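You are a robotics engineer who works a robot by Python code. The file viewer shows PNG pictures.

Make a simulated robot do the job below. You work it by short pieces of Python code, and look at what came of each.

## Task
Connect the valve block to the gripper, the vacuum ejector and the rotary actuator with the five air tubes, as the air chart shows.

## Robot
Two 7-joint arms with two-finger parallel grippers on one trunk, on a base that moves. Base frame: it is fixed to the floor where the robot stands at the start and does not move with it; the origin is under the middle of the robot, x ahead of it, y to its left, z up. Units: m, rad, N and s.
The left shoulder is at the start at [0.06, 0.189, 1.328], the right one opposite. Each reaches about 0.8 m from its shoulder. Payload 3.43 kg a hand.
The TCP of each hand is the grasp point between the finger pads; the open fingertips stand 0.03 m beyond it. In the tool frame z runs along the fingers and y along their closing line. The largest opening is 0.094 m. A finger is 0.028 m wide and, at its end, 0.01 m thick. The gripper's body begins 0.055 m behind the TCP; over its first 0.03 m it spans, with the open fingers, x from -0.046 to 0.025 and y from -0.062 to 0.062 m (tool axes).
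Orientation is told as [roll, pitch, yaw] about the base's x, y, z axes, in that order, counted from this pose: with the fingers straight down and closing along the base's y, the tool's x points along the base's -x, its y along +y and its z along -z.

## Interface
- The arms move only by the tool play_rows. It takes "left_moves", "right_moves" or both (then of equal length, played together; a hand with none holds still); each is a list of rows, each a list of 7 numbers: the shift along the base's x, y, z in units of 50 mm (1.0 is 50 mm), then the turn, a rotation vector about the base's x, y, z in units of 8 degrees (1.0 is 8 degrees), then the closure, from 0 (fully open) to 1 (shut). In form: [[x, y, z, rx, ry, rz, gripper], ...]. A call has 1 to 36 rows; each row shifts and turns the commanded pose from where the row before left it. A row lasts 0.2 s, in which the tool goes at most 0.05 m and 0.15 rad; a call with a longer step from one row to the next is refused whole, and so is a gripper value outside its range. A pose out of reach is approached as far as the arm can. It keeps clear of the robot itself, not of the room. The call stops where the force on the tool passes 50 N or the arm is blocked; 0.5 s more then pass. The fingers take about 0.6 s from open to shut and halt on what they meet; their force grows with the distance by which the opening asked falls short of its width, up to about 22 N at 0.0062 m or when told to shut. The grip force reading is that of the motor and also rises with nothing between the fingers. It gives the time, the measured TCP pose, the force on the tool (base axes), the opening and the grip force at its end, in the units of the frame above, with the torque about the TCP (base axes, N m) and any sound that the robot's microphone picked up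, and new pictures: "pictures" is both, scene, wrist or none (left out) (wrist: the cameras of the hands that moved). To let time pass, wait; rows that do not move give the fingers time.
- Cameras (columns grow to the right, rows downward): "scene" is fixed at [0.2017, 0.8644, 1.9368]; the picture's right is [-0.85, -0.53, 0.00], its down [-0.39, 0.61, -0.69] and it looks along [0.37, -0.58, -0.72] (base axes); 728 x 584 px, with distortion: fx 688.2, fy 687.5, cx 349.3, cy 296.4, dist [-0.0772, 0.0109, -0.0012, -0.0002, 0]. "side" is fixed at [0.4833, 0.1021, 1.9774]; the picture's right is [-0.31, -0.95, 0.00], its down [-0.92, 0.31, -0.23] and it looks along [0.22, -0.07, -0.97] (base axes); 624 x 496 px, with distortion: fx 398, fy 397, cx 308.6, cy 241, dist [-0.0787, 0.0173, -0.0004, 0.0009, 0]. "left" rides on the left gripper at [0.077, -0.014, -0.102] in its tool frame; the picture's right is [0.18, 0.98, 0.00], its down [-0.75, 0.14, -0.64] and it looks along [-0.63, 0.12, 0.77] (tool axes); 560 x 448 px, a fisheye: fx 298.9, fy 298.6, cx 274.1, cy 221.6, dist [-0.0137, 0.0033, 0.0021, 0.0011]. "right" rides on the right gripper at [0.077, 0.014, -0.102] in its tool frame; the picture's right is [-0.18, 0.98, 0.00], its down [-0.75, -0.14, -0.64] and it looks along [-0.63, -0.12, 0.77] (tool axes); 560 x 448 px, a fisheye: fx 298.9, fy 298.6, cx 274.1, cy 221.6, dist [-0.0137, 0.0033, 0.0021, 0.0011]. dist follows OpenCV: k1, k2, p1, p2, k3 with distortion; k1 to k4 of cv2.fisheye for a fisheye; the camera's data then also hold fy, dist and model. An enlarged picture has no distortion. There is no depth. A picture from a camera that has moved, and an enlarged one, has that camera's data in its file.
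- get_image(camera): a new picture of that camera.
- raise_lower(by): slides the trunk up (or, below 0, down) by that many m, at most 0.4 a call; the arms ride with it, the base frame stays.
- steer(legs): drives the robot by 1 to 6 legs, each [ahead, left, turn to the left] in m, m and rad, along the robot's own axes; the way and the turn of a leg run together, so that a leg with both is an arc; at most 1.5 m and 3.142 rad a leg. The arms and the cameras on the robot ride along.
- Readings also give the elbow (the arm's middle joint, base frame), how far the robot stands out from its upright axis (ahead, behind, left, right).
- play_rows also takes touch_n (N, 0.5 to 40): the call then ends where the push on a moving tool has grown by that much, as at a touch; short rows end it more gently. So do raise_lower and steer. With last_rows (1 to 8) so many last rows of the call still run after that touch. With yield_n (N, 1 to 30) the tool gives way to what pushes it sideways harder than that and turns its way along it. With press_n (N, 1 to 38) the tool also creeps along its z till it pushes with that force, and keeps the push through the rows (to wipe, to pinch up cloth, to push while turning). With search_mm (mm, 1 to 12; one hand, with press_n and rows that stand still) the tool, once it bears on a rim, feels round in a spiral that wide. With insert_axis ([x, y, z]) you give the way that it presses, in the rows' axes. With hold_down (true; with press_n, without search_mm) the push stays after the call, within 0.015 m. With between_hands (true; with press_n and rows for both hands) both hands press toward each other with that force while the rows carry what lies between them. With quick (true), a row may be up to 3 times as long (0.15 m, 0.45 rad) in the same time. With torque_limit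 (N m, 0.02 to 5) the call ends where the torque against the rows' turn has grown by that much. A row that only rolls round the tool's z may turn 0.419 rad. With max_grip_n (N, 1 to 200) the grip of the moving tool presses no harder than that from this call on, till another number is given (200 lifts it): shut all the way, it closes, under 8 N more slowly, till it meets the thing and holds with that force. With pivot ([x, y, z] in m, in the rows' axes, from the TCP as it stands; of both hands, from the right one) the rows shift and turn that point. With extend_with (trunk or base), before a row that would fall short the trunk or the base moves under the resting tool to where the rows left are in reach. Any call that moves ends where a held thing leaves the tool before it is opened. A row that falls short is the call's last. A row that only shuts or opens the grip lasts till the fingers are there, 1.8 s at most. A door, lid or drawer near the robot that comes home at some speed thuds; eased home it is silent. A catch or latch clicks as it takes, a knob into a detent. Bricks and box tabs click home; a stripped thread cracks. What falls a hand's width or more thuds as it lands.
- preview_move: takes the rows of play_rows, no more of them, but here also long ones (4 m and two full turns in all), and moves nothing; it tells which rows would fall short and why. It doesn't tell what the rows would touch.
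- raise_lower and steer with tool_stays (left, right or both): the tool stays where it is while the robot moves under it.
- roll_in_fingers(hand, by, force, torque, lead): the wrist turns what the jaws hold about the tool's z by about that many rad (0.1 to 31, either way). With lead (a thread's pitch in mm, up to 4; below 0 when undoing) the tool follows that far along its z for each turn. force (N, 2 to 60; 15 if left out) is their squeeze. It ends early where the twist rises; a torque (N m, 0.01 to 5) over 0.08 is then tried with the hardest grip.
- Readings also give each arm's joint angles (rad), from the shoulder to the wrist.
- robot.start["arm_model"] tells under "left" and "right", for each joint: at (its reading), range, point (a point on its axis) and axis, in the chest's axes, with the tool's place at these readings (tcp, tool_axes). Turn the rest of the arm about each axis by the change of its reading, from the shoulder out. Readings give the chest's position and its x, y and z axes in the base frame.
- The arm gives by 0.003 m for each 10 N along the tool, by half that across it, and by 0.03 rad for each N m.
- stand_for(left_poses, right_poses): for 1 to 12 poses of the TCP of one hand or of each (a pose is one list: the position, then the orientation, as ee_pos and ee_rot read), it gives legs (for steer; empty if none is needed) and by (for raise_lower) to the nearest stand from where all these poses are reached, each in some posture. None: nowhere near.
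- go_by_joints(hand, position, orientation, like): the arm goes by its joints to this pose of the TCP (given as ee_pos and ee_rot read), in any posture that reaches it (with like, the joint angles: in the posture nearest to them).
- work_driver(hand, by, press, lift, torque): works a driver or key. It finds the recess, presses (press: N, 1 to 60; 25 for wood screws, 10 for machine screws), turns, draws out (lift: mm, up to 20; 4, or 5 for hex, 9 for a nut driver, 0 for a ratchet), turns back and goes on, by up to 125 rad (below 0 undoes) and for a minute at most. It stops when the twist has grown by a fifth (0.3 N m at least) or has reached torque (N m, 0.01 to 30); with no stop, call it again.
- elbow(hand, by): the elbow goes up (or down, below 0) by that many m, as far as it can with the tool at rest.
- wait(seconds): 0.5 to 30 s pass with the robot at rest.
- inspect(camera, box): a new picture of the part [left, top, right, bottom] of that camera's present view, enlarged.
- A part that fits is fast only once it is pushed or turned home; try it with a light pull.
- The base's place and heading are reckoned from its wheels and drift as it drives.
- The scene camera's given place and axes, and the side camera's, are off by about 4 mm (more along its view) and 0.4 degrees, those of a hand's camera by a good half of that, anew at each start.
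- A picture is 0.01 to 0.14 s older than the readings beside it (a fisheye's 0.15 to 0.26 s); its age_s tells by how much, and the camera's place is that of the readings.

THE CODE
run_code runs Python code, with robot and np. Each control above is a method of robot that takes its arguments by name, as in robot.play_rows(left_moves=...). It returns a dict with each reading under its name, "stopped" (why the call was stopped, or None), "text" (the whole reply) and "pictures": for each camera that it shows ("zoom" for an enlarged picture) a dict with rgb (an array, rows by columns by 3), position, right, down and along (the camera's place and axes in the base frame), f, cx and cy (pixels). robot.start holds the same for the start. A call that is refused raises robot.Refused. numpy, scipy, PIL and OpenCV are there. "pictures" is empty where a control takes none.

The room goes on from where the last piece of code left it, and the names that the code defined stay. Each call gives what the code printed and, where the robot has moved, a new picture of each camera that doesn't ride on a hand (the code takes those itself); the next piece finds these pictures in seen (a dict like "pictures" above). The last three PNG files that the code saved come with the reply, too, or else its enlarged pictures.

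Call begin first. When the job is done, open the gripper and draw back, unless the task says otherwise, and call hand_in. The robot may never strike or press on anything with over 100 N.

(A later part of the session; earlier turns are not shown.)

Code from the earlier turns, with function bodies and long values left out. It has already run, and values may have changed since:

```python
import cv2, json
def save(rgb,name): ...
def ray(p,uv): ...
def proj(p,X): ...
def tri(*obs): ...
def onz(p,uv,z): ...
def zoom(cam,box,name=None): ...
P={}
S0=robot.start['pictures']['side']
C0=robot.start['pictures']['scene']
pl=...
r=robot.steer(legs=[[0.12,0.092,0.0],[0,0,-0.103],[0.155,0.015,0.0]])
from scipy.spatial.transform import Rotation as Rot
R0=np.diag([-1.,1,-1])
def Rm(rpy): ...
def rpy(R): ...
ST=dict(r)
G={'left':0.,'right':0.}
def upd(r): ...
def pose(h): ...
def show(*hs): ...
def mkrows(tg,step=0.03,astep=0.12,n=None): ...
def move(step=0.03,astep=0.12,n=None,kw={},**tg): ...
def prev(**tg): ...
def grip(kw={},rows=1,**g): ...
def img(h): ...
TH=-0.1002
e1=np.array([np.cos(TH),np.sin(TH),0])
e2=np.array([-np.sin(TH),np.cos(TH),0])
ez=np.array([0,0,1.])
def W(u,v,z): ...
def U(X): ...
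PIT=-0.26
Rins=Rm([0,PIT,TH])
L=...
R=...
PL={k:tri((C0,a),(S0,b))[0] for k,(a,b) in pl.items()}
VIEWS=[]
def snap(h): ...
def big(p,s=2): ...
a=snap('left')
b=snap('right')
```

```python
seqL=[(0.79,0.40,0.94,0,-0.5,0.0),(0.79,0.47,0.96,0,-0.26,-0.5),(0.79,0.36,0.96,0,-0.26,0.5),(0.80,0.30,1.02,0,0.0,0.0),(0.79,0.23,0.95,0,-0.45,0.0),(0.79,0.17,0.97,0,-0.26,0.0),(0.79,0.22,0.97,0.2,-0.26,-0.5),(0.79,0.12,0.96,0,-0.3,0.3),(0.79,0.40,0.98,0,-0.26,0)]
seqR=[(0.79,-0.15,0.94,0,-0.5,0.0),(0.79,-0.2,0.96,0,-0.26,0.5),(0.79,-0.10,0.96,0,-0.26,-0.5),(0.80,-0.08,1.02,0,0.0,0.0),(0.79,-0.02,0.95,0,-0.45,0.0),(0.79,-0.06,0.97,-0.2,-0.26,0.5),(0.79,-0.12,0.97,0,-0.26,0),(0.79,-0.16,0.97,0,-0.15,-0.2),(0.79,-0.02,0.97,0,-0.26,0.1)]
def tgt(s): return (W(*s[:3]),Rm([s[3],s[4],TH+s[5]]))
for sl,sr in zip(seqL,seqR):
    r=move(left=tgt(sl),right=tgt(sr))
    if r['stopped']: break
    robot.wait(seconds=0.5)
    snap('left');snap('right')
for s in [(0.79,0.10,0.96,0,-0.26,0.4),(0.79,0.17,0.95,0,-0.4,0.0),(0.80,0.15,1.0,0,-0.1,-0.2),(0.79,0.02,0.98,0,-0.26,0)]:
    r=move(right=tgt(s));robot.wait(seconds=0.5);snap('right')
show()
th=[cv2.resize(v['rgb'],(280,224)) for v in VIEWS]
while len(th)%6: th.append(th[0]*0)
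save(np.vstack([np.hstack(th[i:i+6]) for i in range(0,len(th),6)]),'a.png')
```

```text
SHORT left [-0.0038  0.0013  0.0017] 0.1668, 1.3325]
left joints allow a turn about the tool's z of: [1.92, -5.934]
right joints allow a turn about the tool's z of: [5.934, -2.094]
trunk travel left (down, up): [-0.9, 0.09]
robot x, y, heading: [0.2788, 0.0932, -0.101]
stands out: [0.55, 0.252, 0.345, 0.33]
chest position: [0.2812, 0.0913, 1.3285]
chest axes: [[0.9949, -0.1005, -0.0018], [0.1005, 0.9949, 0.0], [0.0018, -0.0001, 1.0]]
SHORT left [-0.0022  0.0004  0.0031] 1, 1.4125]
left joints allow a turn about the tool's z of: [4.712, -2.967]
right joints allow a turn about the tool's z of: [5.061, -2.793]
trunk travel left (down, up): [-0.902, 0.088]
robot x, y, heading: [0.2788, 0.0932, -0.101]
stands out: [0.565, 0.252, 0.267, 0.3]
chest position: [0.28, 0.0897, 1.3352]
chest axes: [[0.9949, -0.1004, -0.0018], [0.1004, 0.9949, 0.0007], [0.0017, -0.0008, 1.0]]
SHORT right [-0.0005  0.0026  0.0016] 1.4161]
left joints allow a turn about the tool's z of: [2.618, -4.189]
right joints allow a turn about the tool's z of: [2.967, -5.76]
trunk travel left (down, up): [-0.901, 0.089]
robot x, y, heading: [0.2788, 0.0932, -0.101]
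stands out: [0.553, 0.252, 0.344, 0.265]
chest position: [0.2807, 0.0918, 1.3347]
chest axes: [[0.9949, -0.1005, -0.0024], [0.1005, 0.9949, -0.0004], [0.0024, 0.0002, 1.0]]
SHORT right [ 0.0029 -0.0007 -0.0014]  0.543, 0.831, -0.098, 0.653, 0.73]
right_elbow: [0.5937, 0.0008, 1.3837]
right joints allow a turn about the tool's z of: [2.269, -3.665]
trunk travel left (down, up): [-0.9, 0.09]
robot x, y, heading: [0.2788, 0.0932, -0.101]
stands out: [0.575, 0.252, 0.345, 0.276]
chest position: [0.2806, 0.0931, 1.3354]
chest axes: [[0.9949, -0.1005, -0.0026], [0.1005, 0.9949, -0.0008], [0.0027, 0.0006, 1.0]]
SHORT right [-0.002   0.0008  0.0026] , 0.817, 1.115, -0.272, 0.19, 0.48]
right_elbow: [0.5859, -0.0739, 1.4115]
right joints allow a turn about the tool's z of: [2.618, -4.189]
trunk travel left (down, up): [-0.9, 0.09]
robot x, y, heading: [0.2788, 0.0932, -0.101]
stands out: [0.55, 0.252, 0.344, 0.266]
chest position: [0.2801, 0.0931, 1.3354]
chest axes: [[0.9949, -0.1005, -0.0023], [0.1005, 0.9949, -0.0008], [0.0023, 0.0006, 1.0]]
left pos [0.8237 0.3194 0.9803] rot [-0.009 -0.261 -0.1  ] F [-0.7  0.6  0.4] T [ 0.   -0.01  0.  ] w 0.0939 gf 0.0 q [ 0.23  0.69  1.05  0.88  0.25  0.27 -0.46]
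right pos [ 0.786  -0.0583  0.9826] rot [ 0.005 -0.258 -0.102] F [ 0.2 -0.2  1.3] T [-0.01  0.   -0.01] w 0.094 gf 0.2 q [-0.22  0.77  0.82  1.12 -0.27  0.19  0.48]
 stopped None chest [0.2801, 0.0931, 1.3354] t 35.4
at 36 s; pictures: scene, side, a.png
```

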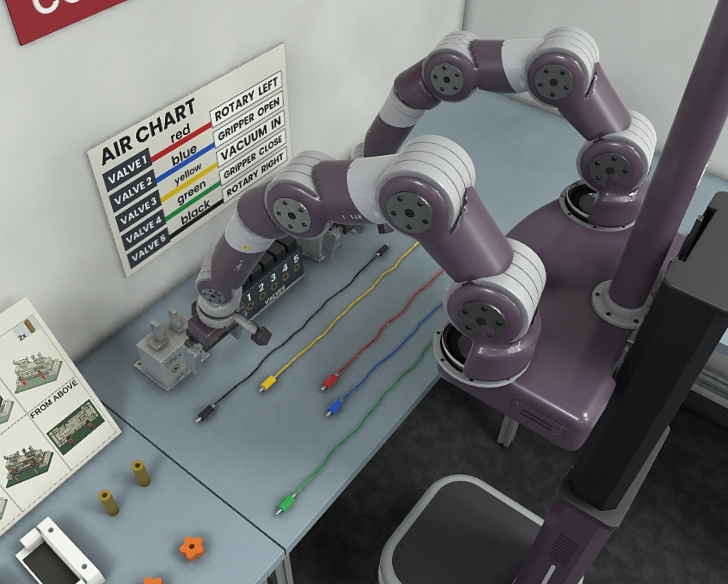

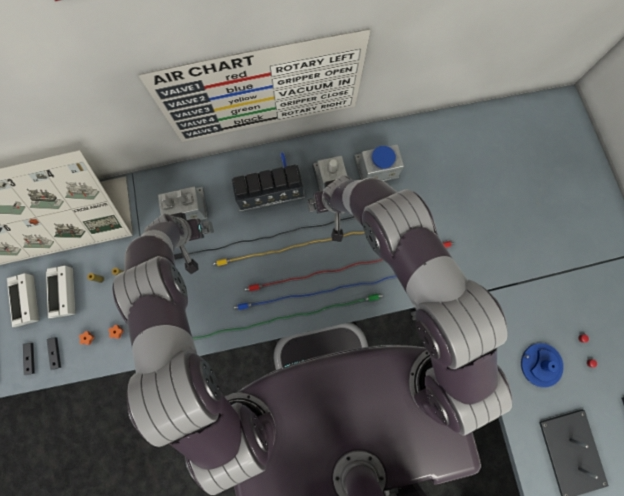

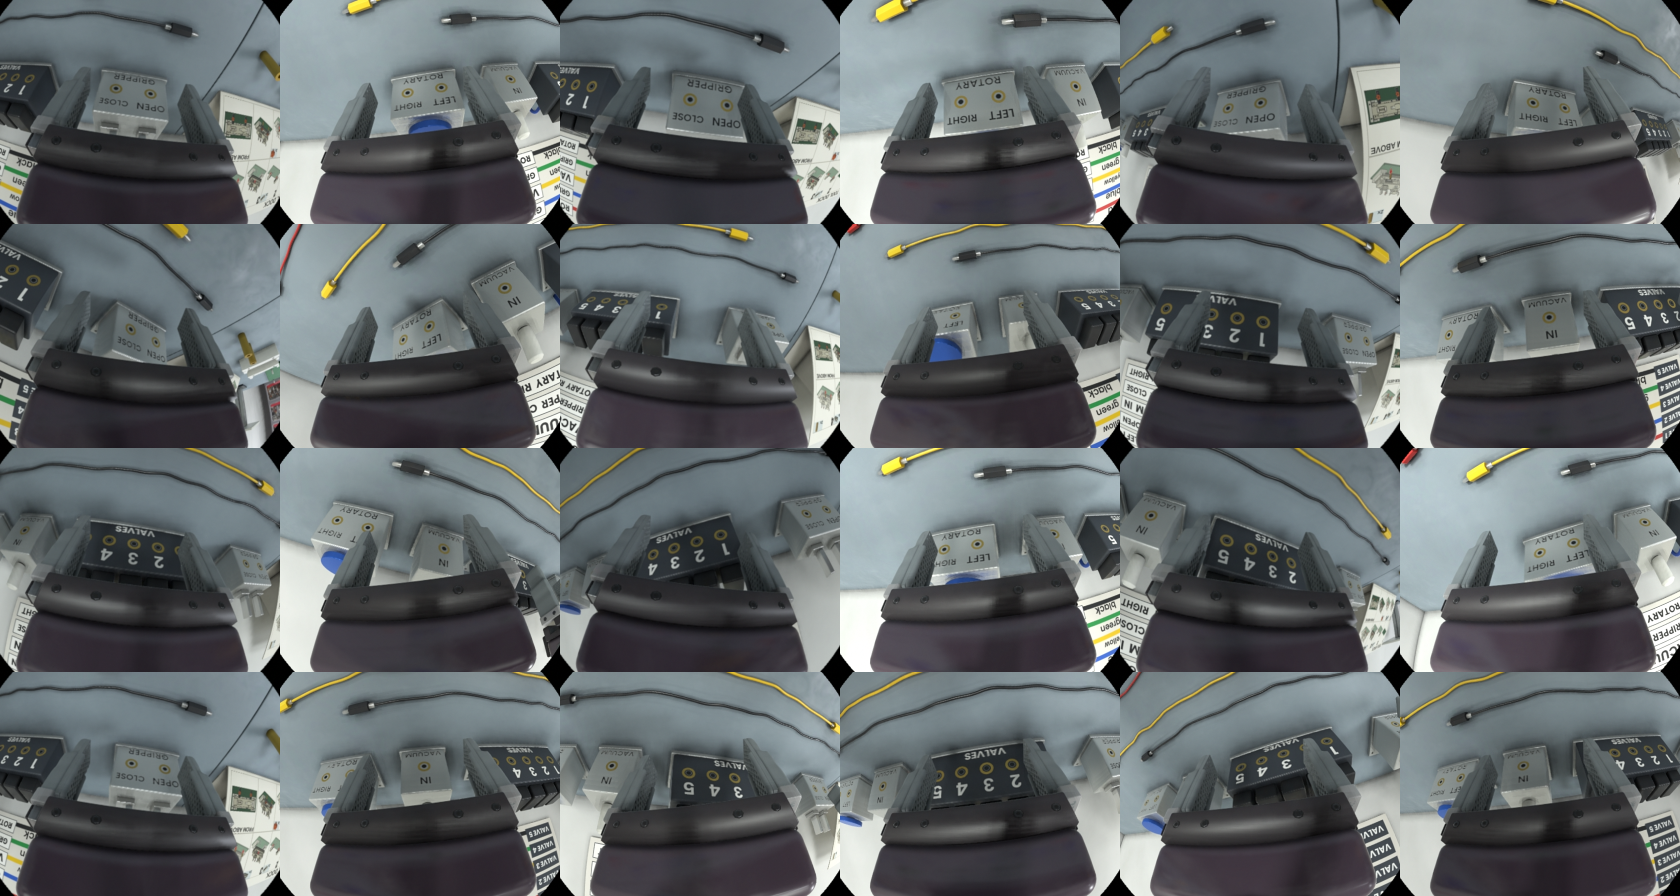

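```python
from scipy.optimize import least_squares
PN=['G_open','G_close','V1','V2','V3','V4','V5','Vac','RL','RR']
def warp(p,C,a,b,half=(0.02,0.02),res=0.00025):
    n0=int(round(half[0]/res));n1=int(round(half[1]/res))
    xs=np.arange(-n0,n0+1)*res;ys=np.arange(-n1,n1+1)*res
    X=C+xs[None,:,None]*a+ys[:,None,None]*b
    uv=proj(p,X.reshape(-1,3)).reshape(len(ys),len(xs),2).astype(np.float32)
    return cv2.remap(p['rgb'],uv[...,0],uv[...,1],cv2.INTER_CUBIC)
yy,xx=np.mgrid[-44:45,-44:45]*0.25;rr=np.hypot(xx,yy)
TPL=cv2.GaussianBlur(((rr<9.5)&(rr>6.0)).astype(np.float32),(0,0),3)
def findport(p,C):
    if (C-p['position'])@p['along']<0.03: return None
    w=warp(p,C,-e2,-ez,(0.024,0.024)).astype(np.float32)
    y=(w[...,0]+w[...,1])/2-w[...,2]
    m=cv2.matchTemplate(y,TPL,cv2.TM_CCOEFF_NORMED)
    j,i=np.unravel_index(m.argmax(),m.shape)
    if min(i,j)<1 or max(i,j)>m.shape[0]-2: return None
    di=0.5*(m[j,i-1]-m[j,i+1])/(m[j,i-1]-2*m[j,i]+m[j,i+1]);dj=0.5*(m[j-1,i]-m[j+1,i])/(m[j-1,i]-2*m[j,i]+m[j+1,i])
    c=(m.shape[0]-1)/2
    X=C-e2*(i+di-c)*0.00025-ez*(j+dj-c)*0.00025
    return proj(p,X)[0],float(m.max()),X,w
OBS=[];pt=[]
for n,p in enumerate(VIEWS):
    for k in PN:
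        if np.linalg.norm(P[k]-p['position'])>0.34: continue
        f=findport(p,P[k]+np.array([0,0,0.003]))
        if f and f[1]>0.8: OBS.append((n,k,f[0],f[1]));pt.append(f[3])
print(len(OBS),{k:sum(o[1]==k for o in OBS) for k in PN})
for k in PN:
    X,e=tri(*[(VIEWS[o[0]],o[2]) for o in OBS if o[1]==k]);print(k,U(X),np.round(np.mean(e),4))
def corr(p,c):
    Rc=np.stack([p['right'],p['down'],p['along']],1);q=dict(p)
    q['position']=np.array(p['position'])+Rc@c[:3];Rn=Rc@Rot.from_rotvec(c[3:]).as_matrix()
    q['right'],q['down'],q['along']=Rn.T;return q
def resid(x):
    cc={'left':x[:6],'right':x[6:12]};Q=x[12:42].reshape(10,3);dv=x[42:].reshape(-1,6)
    cams=[corr(p,cc[p['hand']]+dv[n]) for n,p in enumerate(VIEWS)]
    o=[(proj(cams[n],Q[PN.index(k)])[0]-uv)/0.3 for n,k,uv,s in OBS]
    return np.r_[np.ravel(o),x[:12]/np.tile([.0025]*3+[.004]*3,2),(dv/np.array([.0004]*3+[.0015]*3)).ravel()]
x0=np.r_[np.zeros(12),np.ravel([P[k] for k in PN]),np.zeros(6*len(VIEWS))]
sol=least_squares(resid,x0,x_scale=0.001,loss='soft_l1',max_nfev=15)
x=sol.x;CC={'left':x[:6],'right':x[6:12]};Q={k:x[12+3*i:15+3*i] for i,k in enumerate(PN)}
print(CC);print('rms px',np.std(sol.fun[:2*len(OBS)])*0.3,'dv',x[42:].reshape(-1,6).std(0))
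for k in PN: print(k,U(Q[k]))
save(np.vstack([np.hstack(pt[i:i+6]) for i in range(0,24,6)]),'a.png')
```

```text
59 {'G_open': 5, 'G_close': 7, 'V1': 5, 'V2': 7, 'V3': 6, 'V4': 7, 'V5': 5, 'Vac': 8, 'RL': 4, 'RR': 5}
G_open [0.8554 0.4499 0.9039] 0.0007
G_close [0.8533 0.3971 0.9054] 0.0013
V1 [0.8524 0.2441 0.906 ] 0.0011
V2 [0.8524 0.2089 0.9057] 0.0013
V3 [0.8535 0.1738 0.9046] 0.0015
V4 [0.8543 0.1377 0.9039] 0.0019
V5 [0.8526 0.1008 0.9052] 0.0017
Vac [ 0.8532 -0.0101  0.9049] 0.0018
RL [ 0.8559 -0.1284  0.903 ] 0.0004
RR [ 0.8564 -0.1806  0.9028] 0.0004
{'left': array([ 0.0005,  0.0028,  0.0073, -0.0006,  0.0004, -0.0005]), 'right': array([-0.0023,  0.0042,  0.0031, -0.0009, -0.0007, -0.0002])}
rms px 0.5268848138953602 dv [0.0012 0.0006 0.0004 0.0002 0.0004 0.0002]
G_open [0.8621 0.4522 0.9034]
G_close [0.8622 0.3993 0.9034]
V1 [0.8615 0.2462 0.9038]
V2 [0.8613 0.2102 0.9041]
V3 [0.8615 0.1739 0.904 ]
V4 [0.8615 0.1376 0.904 ]
V5 [0.8621 0.1015 0.9038]
Vac [ 0.8611 -0.0119  0.9045]
RL [ 0.8622 -0.1312  0.9037]
RR [ 0.8619 -0.1836  0.9047]
at 36 s; pictures: a.png
```

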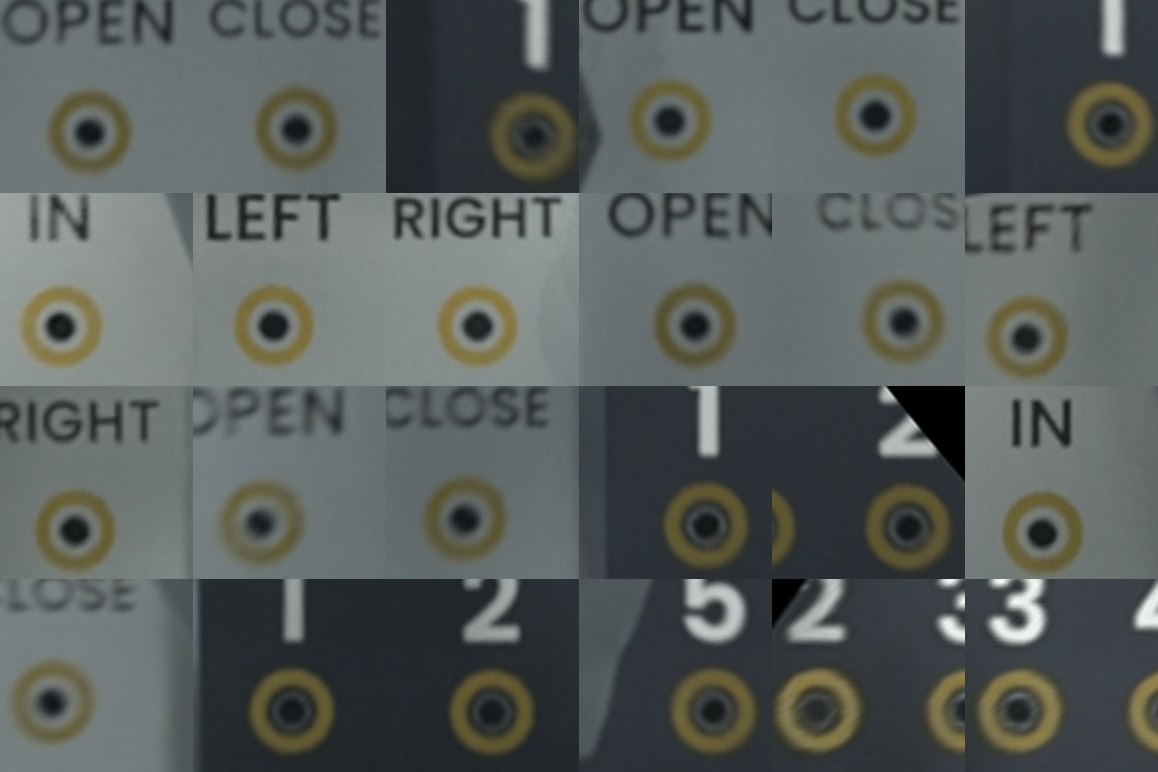

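```python
TPL=cv2.GaussianBlur(((rr<10.1)&(rr>6.4)).astype(np.float32),(0,0),3)
def detect_all():
    O=[]
    for n,p0 in enumerate(VIEWS):
        p=corr(p0,CC[p0['hand']])
        for k in PN:
            if np.linalg.norm(Q[k]-p['position'])>0.34: continue
            f=findport(p,Q[k])
            if f and f[1]>0.8 and np.linalg.norm(f[2]-Q[k])<0.01: O.append((n,k,f[0],f[1]))
    return O
OBS=detect_all();print(len(OBS))
def gn(fun,x,it=6,h=1e-6):
    for _ in range(it):
        r0=fun(x);J=np.stack([(fun(x+h*np.eye(len(x))[i])-r0)/h for i in range(len(x))],1)
        w=1/np.sqrt(np.sqrt(1+(r0/2)**2))
        dx=np.linalg.lstsq(J*w[:,None],-r0*w,rcond=None)[0];x=x+dx
        if abs(dx).max()<1e-5:break
    return x,fun(x),np.sqrt(np.diag(np.linalg.inv(J.T@J)))
import time;t=time.time()
x,rs,sd=gn(resid,x);print(time.time()-t)
CC={'left':x[:6],'right':x[6:12]};Q={k:x[12+3*i:15+3*i] for i,k in enumerate(PN)}
print(CC,sd[:15]);print('rms px',np.std(rs[:2*len(OBS)])*0.3)
print(x[42:].reshape(-1,6)*1000)
for k in PN: print(k,U(Q[k]))
```

```text
101
7.346744537353516
{'left': array([ 0.0024,  0.0002,  0.0039, -0.0016, -0.0002, -0.001 ]), 'right': array([-0.0013,  0.0016, -0.0003, -0.0012,  0.0025,  0.0004])} [0.0005 0.0008 0.0007 0.0024 0.0014 0.0012 0.0005 0.0009 0.0006 0.0026 0.0013 0.0011 0.0005 0.0005 0.0008]
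rms px 0.09696034350742115
[[-0.7238 -0.9416  0.31    1.979  -0.8932 -0.0468]
 [ 0.2955  0.3727  0.9746 -1.7661 -0.5283  0.2779]
 [ 0.215  -0.0328  0.1033  0.0458  0.7199  0.1403]
 [ 0.0129 -0.2401  0.1442  0.6908 -0.2598  0.7737]
 [-0.2526 -0.5347 -0.0945  1.4981 -0.8631  0.0293]
 [ 0.261  -0.3884 -0.0299  1.1458  0.8079  0.0527]
 [-0.1012  0.5397  0.0585 -1.4551 -0.1069 -0.343 ]
 [ 0.1085  0.0084  0.1211 -0.2398  0.4369 -0.3906]
 [-0.1937  0.208   0.044  -0.7796 -0.7902  0.2948]
 [ 0.1312 -0.3315 -0.0195  1.0893  0.6417 -0.7235]
 [ 0.151   0.5455 -0.0931 -1.495   0.7213  0.2579]
 [-0.2364 -0.1866 -0.1694  0.4724 -0.1272 -1.9834]
 [ 0.0463  0.3849 -0.3252 -0.9236  0.0169 -0.5375]
 [-0.1998 -0.5622 -0.7031  2.158  -0.9214 -0.4563]
 [ 0.2562 -0.8522  0.2865  1.7627  0.3279 -0.2307]
 [ 0.3113 -0.2062 -0.5797  0.999   2.7747  0.2905]
 [-0.1476 -0.0143  0.3196 -0.0267 -0.192  -0.1652]
 [-0.2641  0.472  -0.4267 -1.0688 -0.0072 -0.0265]
 [ 0.9831  0.2585 -0.6282 -0.4665  1.0267  0.4529]
 [-0.4029  0.285  -0.0082 -0.8316 -1.1016  0.4673]
 [ 0.3398  0.1284 -0.1968 -0.3698  0.9931  0.1572]
 [-0.2689  0.1889  0.1661 -0.432  -0.618   1.0747]
 [-0.1913  0.5444  0.2595 -1.6926 -1.0243  0.8143]
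 [ 0.061  -0.0166  0.6162 -0.2593 -0.0867 -0.5182]]
G_open [0.8548 0.4518 0.9046]
G_close [0.855  0.3996 0.9045]
V1 [0.8549 0.2473 0.9048]
V2 [0.855  0.2113 0.9048]
V3 [0.8552 0.1753 0.9047]
V4 [0.8553 0.1393 0.9047]
V5 [0.8554 0.1032 0.9046]
Vac [ 0.8558 -0.0099  0.9044]
RL [ 0.8557 -0.1291  0.9047]
RR [ 0.8559 -0.1811  0.9046]
at 36 s; pictures: none, as the robot has not moved
```

```python
def settle(t=0.5): return upd(robot.wait(seconds=t))
def snap(h):
    p=corr(img(h),CC[h]);p['tcp'],p['R']=pose(h);p['hand']=h;return p
def zsnap(h,box):
    p=corr(zoom(h,box),CC[h]);p['tcp'],p['R']=pose(h);p['hand']=h;return p
G['left']=G['right']=0.45
move(left=(W(0.75,0.44,1.0),Rm([0,PIT,TH+0.8])),right=(W(0.75,-0.06,1.0),Rm([0,PIT,TH-0.8])))
move(left=(W(0.762,0.462,0.94),Rm([0,PIT,TH+np.pi/2])),right=(W(0.762,-0.075,0.94),Rm([0,PIT,TH-np.pi/2])));settle();show()
a=snap('left');b=snap('right')
za=zsnap('left',[200,90,360,218]);zb=zsnap('right',[200,90,360,218])
save(np.hstack([a['rgb'],b['rgb']]),'a.png');save(np.hstack([za['rgb'],zb['rgb']]),'b.png')
print({k:v for k,v in za.items() if k!='rgb'})
```

```text
SHORT left [ 0.0022 -0.002  -0.0005] , 1.4186]
left joints allow a turn about the tool's z of: [4.887, -2.094]
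right joints allow a turn about the tool's z of: [1.745, -5.061]
trunk travel left (down, up): [-0.9, 0.09]
robot x, y, heading: [0.2788, 0.0932, -0.101]
stands out: [0.526, 0.252, 0.361, 0.265]
chest position: [0.2809, 0.0925, 1.3339]
chest axes: [[0.9949, -0.1005, -0.0021], [0.1005, 0.9949, -0.0005], [0.0022, 0.0003, 1.0]]
left pos [0.8047 0.3841 0.9403] rot [ 0.006 -0.258  1.473] F [-0.1 -0.1  0.5] T [ 0.01 -0.01  0.02] w 0.052 gf 0.0 q [ 0.23  0.91  1.08  0.52 -0.44  0.63  1.7 ]
right pos [ 0.7488 -0.1497  0.9402] rot [-0.003 -0.263 -1.67 ] F [ 0.4 -0.1  0.1] T [-0.01 -0.03 -0.01] w 0.0514 gf 0.0 q [-0.11  0.87  1.07  0.62 -0.44  0.65  2.04]
 stopped None chest [0.2813, 0.0924, 1.3339] t 40.5
{'position': array([0.8062, 0.2843, 1.0155]), 'right': array([-0.9957, -0.082 , -0.0407]), 'down': array([-0.0806,  0.5744,  0.8146]), 'along': array([-0.0434,  0.8145, -0.5786]), 'f': 947.4, 'cx': 258.0, 'cy': 516.8, 'age_s': 0.237, 'tcp': array([0.8047, 0.3841, 0.9403]), 'R': array([[-0.0944, -0.9954,  0.0189],
       [-0.9623,  0.0961,  0.2545],
       [-0.2551,  0.0058, -0.9669]]), 'hand': 'left'}
at 40 s; pictures: scene, side, a.png, b.png
```

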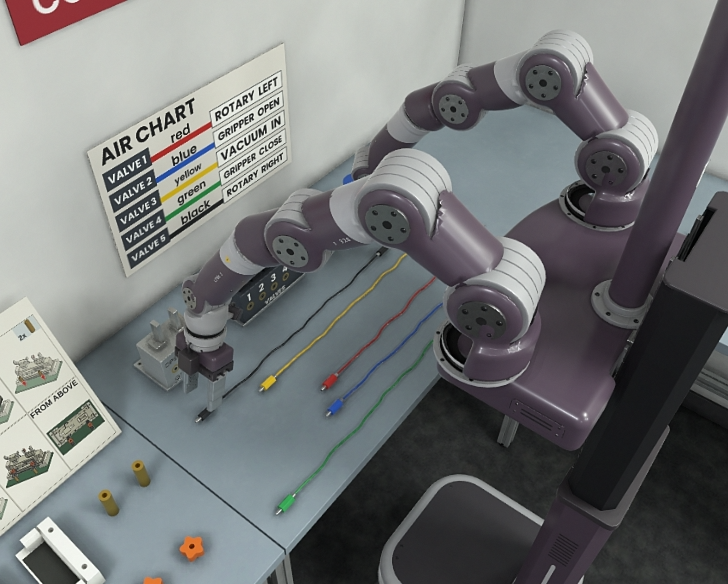

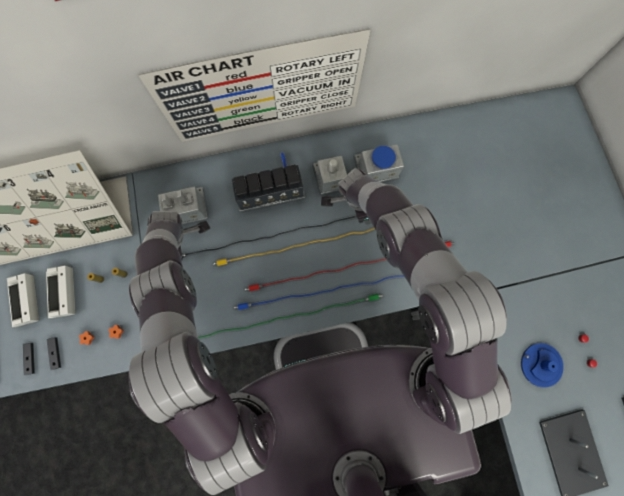

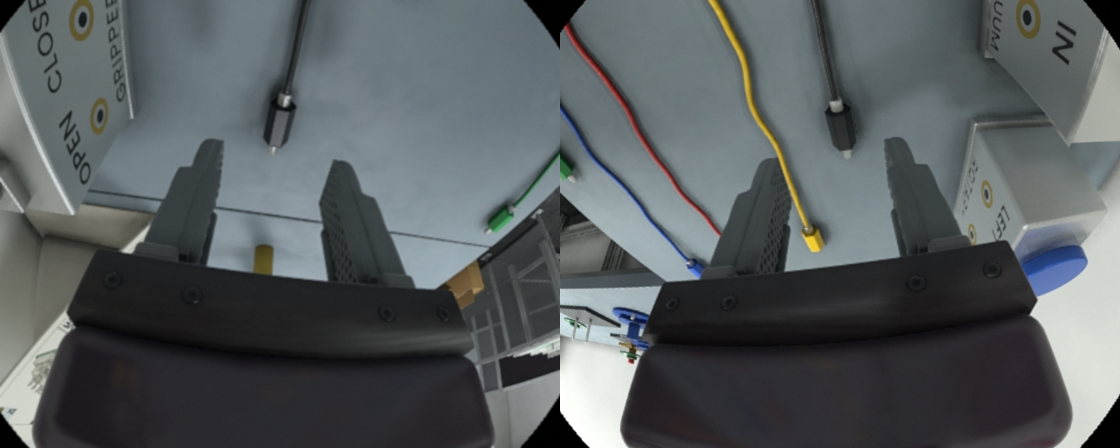

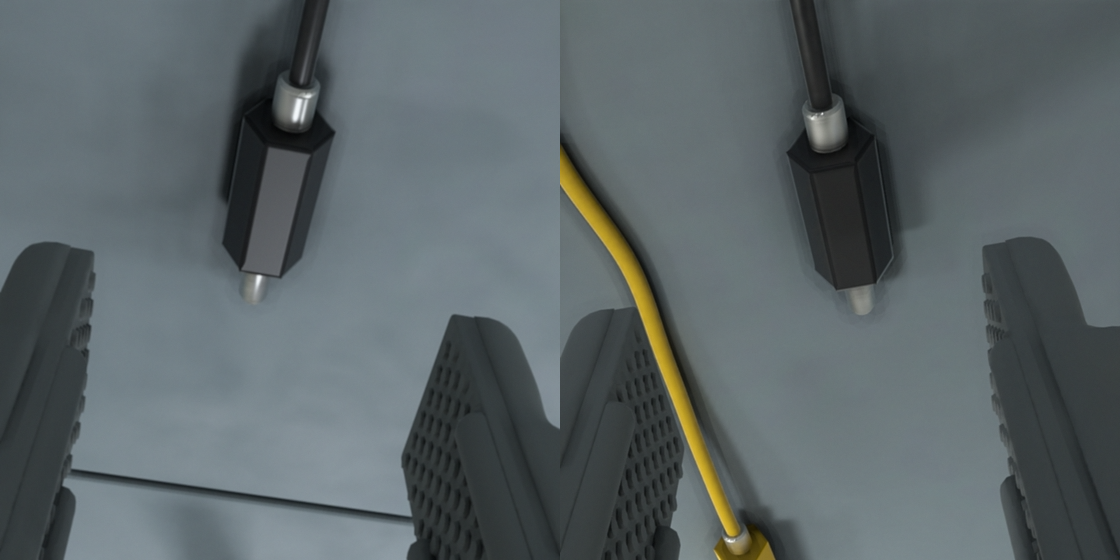

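```python
za1,zb1=za,zb
move(left=(W(0.762,0.53,0.94),Rm([0,0,TH+np.pi/2])),right=(W(0.762,-0.14,0.94),Rm([0,0,TH-np.pi/2])));settle();show()
def zat(h,X,half=60):
    p=snap(h);u,v=proj(p,X)[0];u=np.clip(u,half,560-half);v=np.clip(v,half,448-half)
    return zsnap(h,[u-half,v-half,u+half,v+half])
za2=zat('left',W(0.762,0.472,0.867));zb2=zat('right',W(0.762,-0.085,0.867))
save(np.hstack([za2['rgb'],zb2['rgb']]),'b.png')
```

```text
left pos [0.8113 0.4527 0.9413] rot [ 0.002 -0.004  1.474] F [-0.5  0.2  0.1] T [ 0.05 -0.01 -0.03] w 0.052 gf 0.1 q [ 0.48  1.08  0.82  0.5  -0.    0.73  1.1 ]
right pos [ 0.7429 -0.2163  0.9394] rot [ 0.003  0.001 -1.671] F [-0.3  0.6  0.5] T [ 0.02  0.   -0.02] w 0.0514 gf 0.1 q [0.16 0.88 1.   0.7  0.   0.56 1.4 ]
 stopped None chest [0.2812, 0.0924, 1.3339] t 42.9
at 43 s; pictures: scene, side, b.png
```

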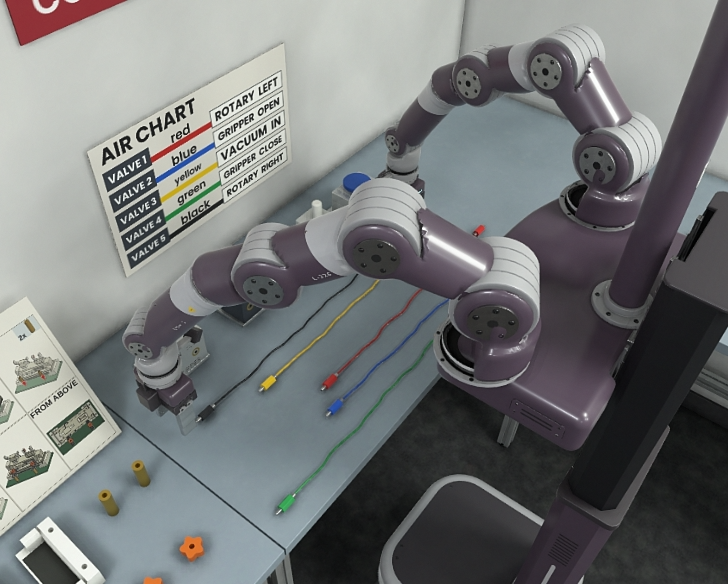

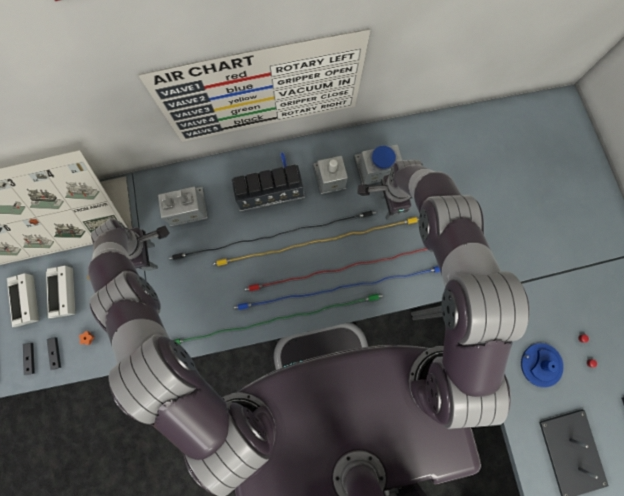

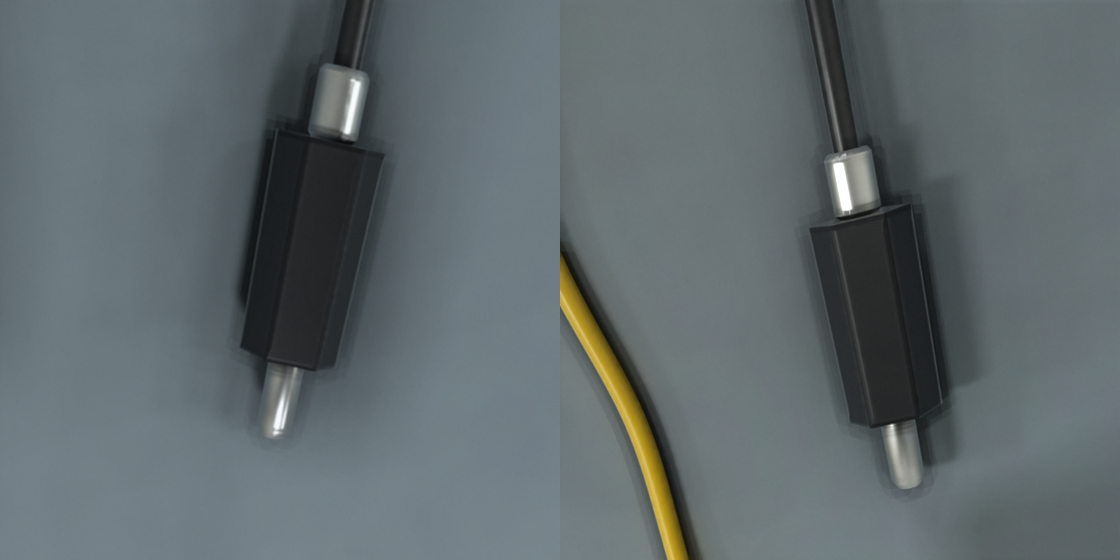

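```python
L1=[(267,148),(310,152),(242,271),(281,276),(245,114),(335,130),(223,241),(301,253),(253,301)]
L2=[(307,138),(361,147),(268,360),(317,369),(277,128),(385,153),(241,347),(335,366),(274,437)]
R1=[(252,172),(297,166),(276,289),(318,282),(227,152),(315,137),(255,268),(334,256),(302,312)]
R2=[(273,224),(325,215),(309,427),(358,418),(250,228),(352,203),(290,423),(383,402),(347,487)]
for A,B,pa,pb in ((L1,L2,za1,za2),(R1,R2,zb1,zb2)):
    for i,j in zip(A,B):
        X,e=tri((pa,i),(pb,j));print(U(X),round(e[0],4))
    print()
```

```text
[0.761  0.4559 0.8741] 0.0
[0.7535 0.4554 0.8736] 0.0002
[0.7604 0.4836 0.8726] 0.0002
[0.7526 0.4834 0.8724] 0.0004
[0.765  0.4557 0.8658] 0.0001
[0.7491 0.4555 0.8657] 0.0003
[0.7645 0.484  0.8643] 0.0002
[0.7487 0.4839 0.864 ] 0.0004
[0.7563 0.4958 0.8666] 0.0002

[ 0.7618 -0.0732  0.8765] 0.0006
[ 0.7695 -0.0736  0.8767] 0.0005
[ 0.7613 -0.101   0.8752] 0.0003
[ 0.7696 -0.1012  0.875 ] 0.0003
[ 0.7576 -0.0735  0.869 ] 0.0006
[ 0.7734 -0.0733  0.8697] 0.0007
[ 0.7575 -0.1016  0.8673] 0.0004
[ 0.7736 -0.101   0.8685] 0.0006
[ 0.7653 -0.113   0.8699] 0.0005
at 43 s; pictures: none, as the robot has not moved
```

```python
PIT=-0.17;Rins=Rm([0,PIT,TH])
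for h,vs in (('left',(0.451,0.10)),('right',(0.21,-0.184))):
    for v in vs: print(h,v,prev(**{h:(W(0.836,v,0.931),Rins)})[:300])
grip(left=0.83,right=0.83);settle();show()
def drawtool(z,pts,col=(255,0,0)):
    im=z['rgb'].copy()
    for X in pts:
        u,v=proj(z,z['tcp']+z['R']@np.array(X))[0];cv2.drawMarker(im,(int(round(u)),int(round(v))),col,cv2.MARKER_CROSS,9,1)
    return im
o=[]
for h in ('left','right'):
    z=zsnap(h,[220,120,340,240]);w=ST[h+'_grip_width']/2
    o.append(drawtool(z,[(x,y,zz) for x in(-0.014,0.014) for y in(-w,w) for zz in (0.03,0.0)]))
save(np.hstack(o),'a.png')
```

```text
left 0.451 every row is in reach
left 0.1 every row is in reach
right 0.21 every row is in reach
right -0.184 every row is in reach
left pos [0.8116 0.4526 0.9412] rot [ 0.002 -0.004  1.474] F [ 0.  -0.4  0. ] T [ 0.02 -0.02 -0.01] w 0.0159 gf 0.0 q [ 0.48  1.09  0.82  0.5  -0.    0.73  1.1 ]
right pos [ 0.7434 -0.216   0.9382] rot [ 0.001  0.001 -1.671] F [-0.1 -0.5 -0.8] T [ 0.04 -0.01 -0.01] w 0.0165 gf 0.0 q [0.16 0.88 1.   0.7  0.   0.56 1.4 ]
 stopped None chest [0.2812, 0.0924, 1.3339] t 44.0
at 44 s; pictures: scene, side, a.png
```

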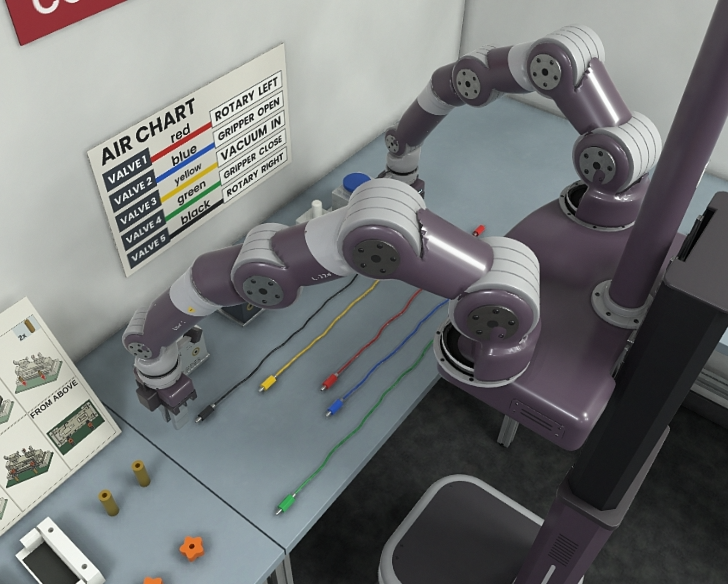

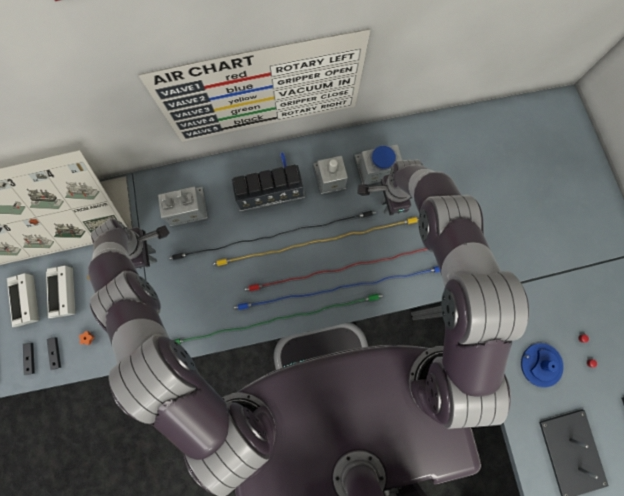

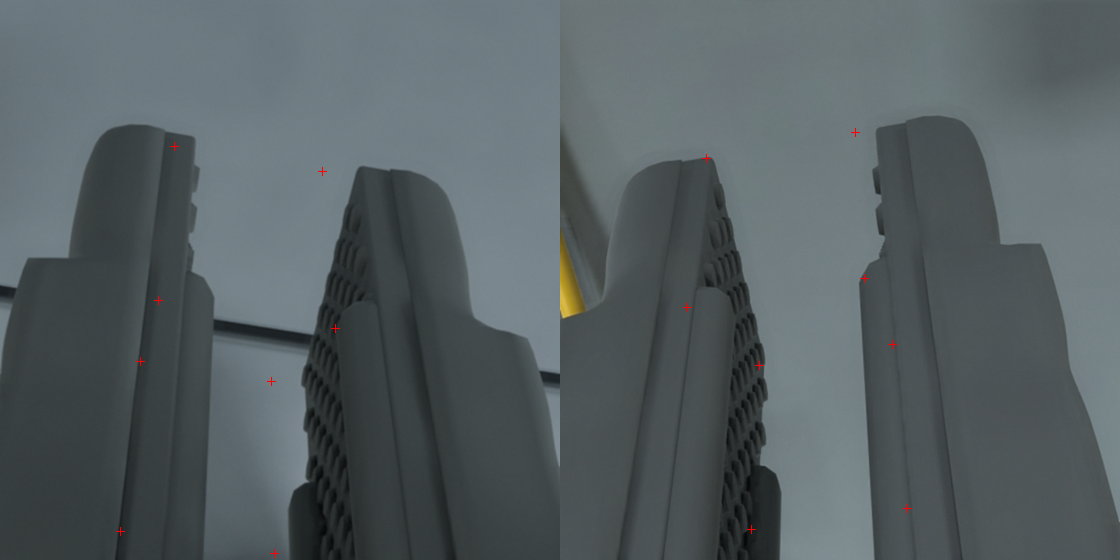

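```python
for h in ('left','right'):
    for i in range(2):
        settle();p=img(h);t,R=pose(h)
        print(h,t,R.T@(p['position']-t),R.T@p['right'],R.T@p['along'])
def toolray(z,uv,ax,val):
    o,d=ray(z,uv);o=z['R'].T@(o-z['tcp']);d=z['R'].T@d
    return o+d*(val-o[ax])/d[ax]
for h,uvs in (('left',[(195,136),(360,167),(305,378)]),('right',[(155,157),(317,128),(206,368)])):
    z=zsnap(h,[220,120,340,240])
    for uv in uvs: print(h,toolray(z,uv,2,0.03))
```

```text
left [0.8116 0.4526 0.9412] [ 0.0791 -0.0138 -0.1015] [0.1816 0.9834 0.0015] [-0.6304  0.1152  0.7676]
left [0.8116 0.4525 0.9411] [ 0.079  -0.0138 -0.1016] [0.1816 0.9834 0.0014] [-0.6304  0.1152  0.7677]
right [ 0.7434 -0.216   0.9382] [ 0.0774  0.0161 -0.1015] [-0.1834  0.9831 -0.0007] [-0.6305 -0.1172  0.7673]
right [ 0.7434 -0.216   0.9382] [ 0.0774  0.0161 -0.1015] [-0.1834  0.9831 -0.0007] [-0.6305 -0.1172  0.7674]
left [ 0.0155 -0.006   0.03  ]
left [0.0152 0.0119 0.03  ]
left [-0.0128  0.0118  0.03  ]
right [ 0.0139 -0.0073  0.03  ]
right [0.014  0.0106 0.03  ]
right [-0.0146 -0.0076  0.03  ]
at 46 s; pictures: scene, side, 132_zoom.png, 133_zoom.png
```

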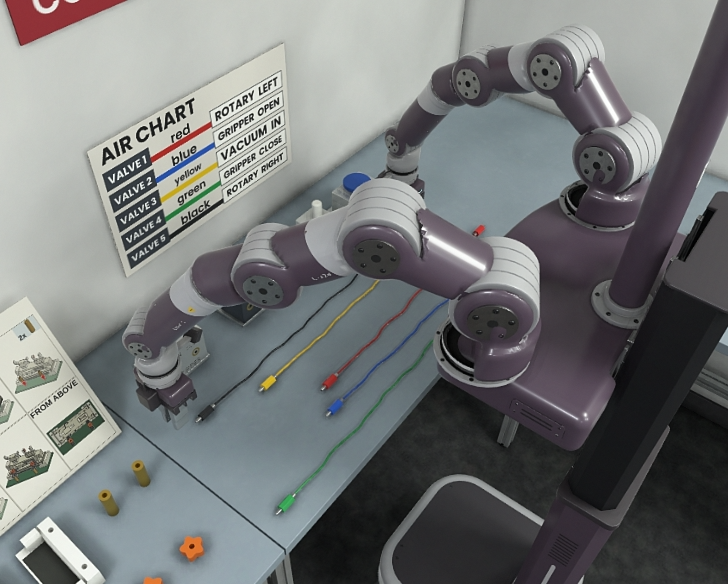

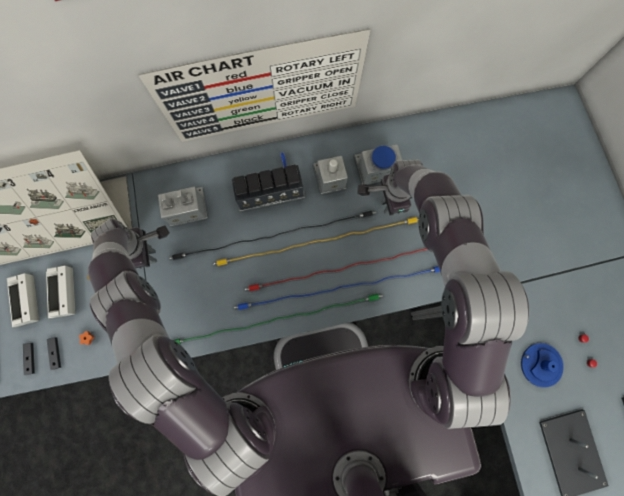

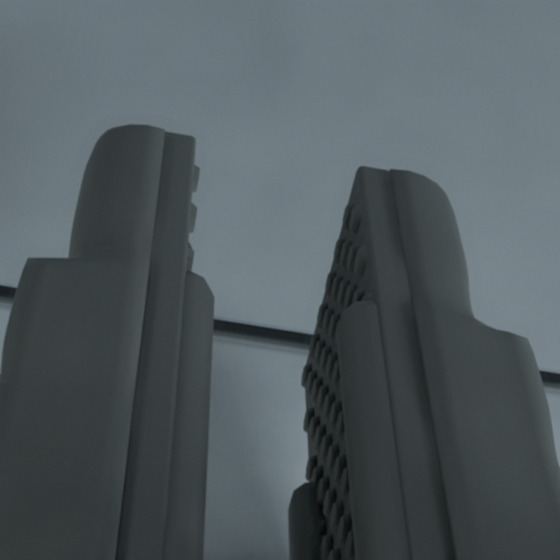

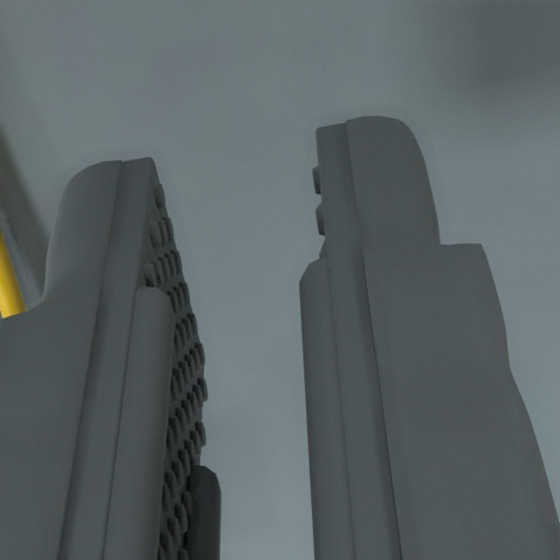

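```python
for h in ('left','right'):
    for p in VIEWS:
        if p['hand']==h:
            t,R=p['tcp'],p['R'];print(h,R.T@(p['position']-t),R.T@p['right'],R.T@p['along'])
```

```text
left [ 0.0774 -0.0148 -0.1027] [0.1828 0.9831 0.0009] [-0.63    0.1164  0.7678]
left [ 0.0768 -0.0168 -0.1012] [ 0.1849  0.9828 -0.0005] [-0.6307  0.119   0.7669]
left [ 0.0769 -0.0167 -0.1019] [ 0.186   0.9825 -0.0031] [-0.6327  0.1222  0.7647]
left [ 0.0771 -0.0159 -0.1014] [0.1835 0.9831 0.0033] [-0.631   0.1153  0.7672]
left [ 0.077  -0.0164 -0.1026] [0.1863 0.9825 0.0009] [-0.6294  0.1186  0.768 ]
left [ 0.0782 -0.0163 -0.1021] [0.1831 0.9831 0.002 ] [-0.6334  0.1164  0.7651]
left [ 0.0777 -0.0163 -0.102 ] [ 0.1839  0.983  -0.0006] [-0.6306  0.1184  0.767 ]
left [ 0.0757 -0.017  -0.101 ] [0.187  0.9823 0.0004] [-0.6305  0.1197  0.7668]
left [ 0.0778 -0.0166 -0.103 ] [0.183  0.9831 0.0014] [-0.6315  0.1165  0.7666]
left [ 0.0766 -0.0166 -0.1014] [ 0.184   0.9829 -0.0007] [-0.631   0.1188  0.7668]
right [ 0.0772  0.0151 -0.1013] [-0.1848  0.9828  0.0007] [-0.6301 -0.1191  0.7673]
right [ 0.0762  0.016  -0.1009] [-0.184   0.9829  0.0038] [-0.6303 -0.121   0.767 ]
right [ 0.0767  0.0141 -0.1026] [-0.1845  0.9828  0.0005] [-0.6306 -0.1188  0.767 ]
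right [ 0.0755  0.0154 -0.1018] [-0.183   0.9831  0.0005] [-0.6303 -0.1178  0.7674]
right [ 0.0747  0.0148 -0.1023] [-0.1856  0.9826 -0.001 ] [-0.6298 -0.1181  0.7678]
right [ 0.0759  0.0142 -0.1025] [-0.1857  0.9826 -0.0025] [-0.6309 -0.1173  0.767 ]
right [ 0.0751  0.0156 -0.1013] [-0.1854  0.9827 -0.0013] [-0.6317 -0.1181  0.7661]
right [ 0.0763  0.0131 -0.0999] [-0.1858  0.9826 -0.0001] [-0.6327 -0.1196  0.7651]
right [ 0.076   0.0163 -0.1007] [-0.1842  0.9829  0.0002] [-0.6313 -0.1185  0.7665]
right [ 0.0763  0.0153 -0.1011] [-0.1825  0.9832 -0.    ] [-0.6318 -0.1173  0.7662]
right [ 0.0762  0.0151 -0.1012] [-0.1834  0.983   0.0005] [-0.6314 -0.1183  0.7664]
right [ 0.0776  0.0156 -0.1009] [-0.181   0.9835 -0.0009] [-0.6306 -0.1152  0.7676]
right [ 0.0804  0.0174 -0.101 ] [-0.1836  0.983   0.0027] [-0.6317 -0.1201  0.7658]
right [ 0.0774  0.0154 -0.1015] [-0.1844  0.9829  0.0012] [-0.63   -0.1191  0.7673]
at 46 s; pictures: none, as the robot has not moved
```

```python
NOM={'left':np.array([0.077,-0.014,-0.102]),'right':np.array([0.077,0.014,-0.102])}
RC={};BI={}
for h in NOM:
    vs=[p for p in VIEWS if p['hand']==h]
    RC[h]=Rot.from_matrix([p['R'].T@np.stack([p['right'],p['down'],p['along']],1) for p in vs]).mean().as_matrix()
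    d=np.array([p['position']-p['tcp']-p['R']@NOM[h] for p in vs]);BI[h]=np.median(d,0);print(h,BI[h],d.std(0),RC[h].T)
def uncorr(p,c):
    q=dict(p);Rn=np.stack([p['right'],p['down'],p['along']],1);Rc=Rn@Rot.from_rotvec(c[3:]).as_matrix().T
    q['position']=p['position']-Rc@c[:3];q['right'],q['down'],q['along']=Rc.T;return q
EX=[uncorr(p,CC[p['hand']]) for p in (za1,za2,zb1,zb2)]
FZ={h:zoom(h,[220,120,340,240]) for h in NOM}
FO={'left':[((195,136),(0.014,-0.009,0.03)),((360,167),(0.014,0.009,0.03)),((305,378),(-0.014,0.009,0.03))],'right':[((155,157),(0.014,-0.009,0.03)),((317,128),(0.014,0.009,0.03)),((206,368),(-0.014,-0.009,0.03))]}
def toolcam(z,h):
    q=dict(z);q['position']=NOM[h].copy();q['right'],q['down'],q['along']=RC[h].T;return q
AV=[dict(p,position=p['position']-BI[p['hand']]) for p in VIEWS+EX];NV=len(VIEWS)
def resid2(x):
    cc={'left':x[:6],'right':x[6:12]};Qq=x[12:42].reshape(10,3);K=x[42:90].reshape(16,3);dv=x[90:].reshape(-1,6)
    cams=[corr(p,cc[p['hand']]+dv[n]) for n,p in enumerate(AV)]
    o=[(proj(cams[n],Qq[PN.index(k)])[0]-uv)/0.2 for n,k,uv,s in OBS]
    for n,Ls,Ks in ((NV,L1,K[:8]),(NV+1,L2,K[:8]),(NV+2,R1,K[8:]),(NV+3,R2,K[8:])): o+=list((proj(cams[n],Ks)-np.array(Ls[:8]))/1.5)
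    for h in NOM: o+=list((proj(corr(toolcam(FZ[h],h),cc[h]),[f[1] for f in FO[h]])-np.array([f[0] for f in FO[h]]))/3)
    return np.r_[np.ravel(o),x[:12]/np.tile([.002]*3+[.004]*3,2),(dv/np.array([.0005]*3+[.0015]*3)).ravel(),(K[:4,2].mean()-K[8:12,2].mean())/0.0007]
K0=[tri((za1,i),(za2,j))[0] for i,j in zip(L1[:8],L2)]+[tri((zb1,i),(zb2,j))[0] for i,j in zip(R1[:8],R2)]
x2=np.r_[np.zeros(12),x[12:42],np.ravel(K0),np.zeros(6*len(AV))]
x2,rs,sd=gn(resid2,x2,it=4)
CC={'left':x2[:6],'right':x2[6:12]};Q={k:x2[12+3*i:15+3*i] for i,k in enumerate(PN)}
print(CC,sd[:12]);print('rms',np.std(rs[:2*len(OBS)])*0.2,rs[2*len(OBS)+64:2*len(OBS)+76]*3,x2[90:].reshape(-1,6).std(0))
for k in PN: print(k,U(Q[k]))
K=x2[42:90].reshape(16,3)
for k in K: print(U(k))
def fix(p,h):
    p=corr(dict(p,position=p['position']-BI[h]),CC[h]);p['hand']=h
    Rc=np.stack([p['right'],p['down'],p['along']],1)
    Rm_=RC[h]@Rot.from_rotvec(CC[h][3:]).as_matrix();p['R']=Rc@Rm_.T
    p['tcp']=p['position']-p['R']@(NOM[h]+RC[h]@CC[h][:3]);return p
def snap(h): return fix(img(h),h)
def zsnap(h,box): return fix(zoom(h,box),h)
```

```text
left [-0.0004 -0.0024 -0.0003] [0.0007 0.0007 0.0006] [[ 0.1844  0.9828  0.0004]
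 [-0.7535  0.1417 -0.642 ]
 [-0.6311  0.1181  0.7667]]
right [ 0.0009  0.0013 -0.0006] [0.0011 0.0012 0.0008] [[-0.1841  0.9829  0.0003]
 [-0.7537 -0.141  -0.642 ]
 [-0.6309 -0.1184  0.7667]]
{'left': array([-0.0004, -0.0013,  0.0033, -0.0024, -0.0002, -0.0009]), 'right': array([-0.0008,  0.0004,  0.0005, -0.0018,  0.0027,  0.0007])} [0.0003 0.0004 0.0005 0.0021 0.0013 0.001  0.0003 0.0004 0.0005 0.0022 0.0012 0.0009]
rms 0.043677060503529375 [-2.7154  0.955  -0.5912 -0.835  -0.9386 -1.403  -1.1778  0.3107  0.7869  0.785   0.5324 -2.8635] [0.0004 0.0004 0.0005 0.0007 0.0006 0.0007]
G_open [0.8546 0.4514 0.9038]
G_close [0.8546 0.3991 0.9039]
V1 [0.8547 0.2467 0.904 ]
V2 [0.8547 0.2107 0.904 ]
V3 [0.8548 0.1746 0.9039]
V4 [0.8549 0.1386 0.9039]
V5 [0.855  0.1025 0.9039]
Vac [ 0.8553 -0.0107  0.9038]
RL [ 0.8552 -0.1298  0.904 ]
RR [ 0.8554 -0.1819  0.9039]
[0.7642 0.4571 0.875 ]
[0.7568 0.4567 0.8745]
[0.7636 0.4846 0.8737]
[0.7559 0.4844 0.8734]
[0.7682 0.4569 0.8668]
[0.7523 0.4568 0.8666]
[0.7677 0.485  0.8654]
[0.752  0.4849 0.865 ]
[ 0.7617 -0.0748  0.8751]
[ 0.7694 -0.0751  0.8753]
[ 0.7612 -0.1027  0.8738]
[ 0.7694 -0.1029  0.8736]
[ 0.7575 -0.0751  0.8676]
[ 0.7733 -0.0749  0.8684]
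[ 0.7573 -0.1033  0.8659]
[ 0.7736 -0.1027  0.8671]
at 46 s; pictures: 135_zoom.png, 136_zoom.png
```

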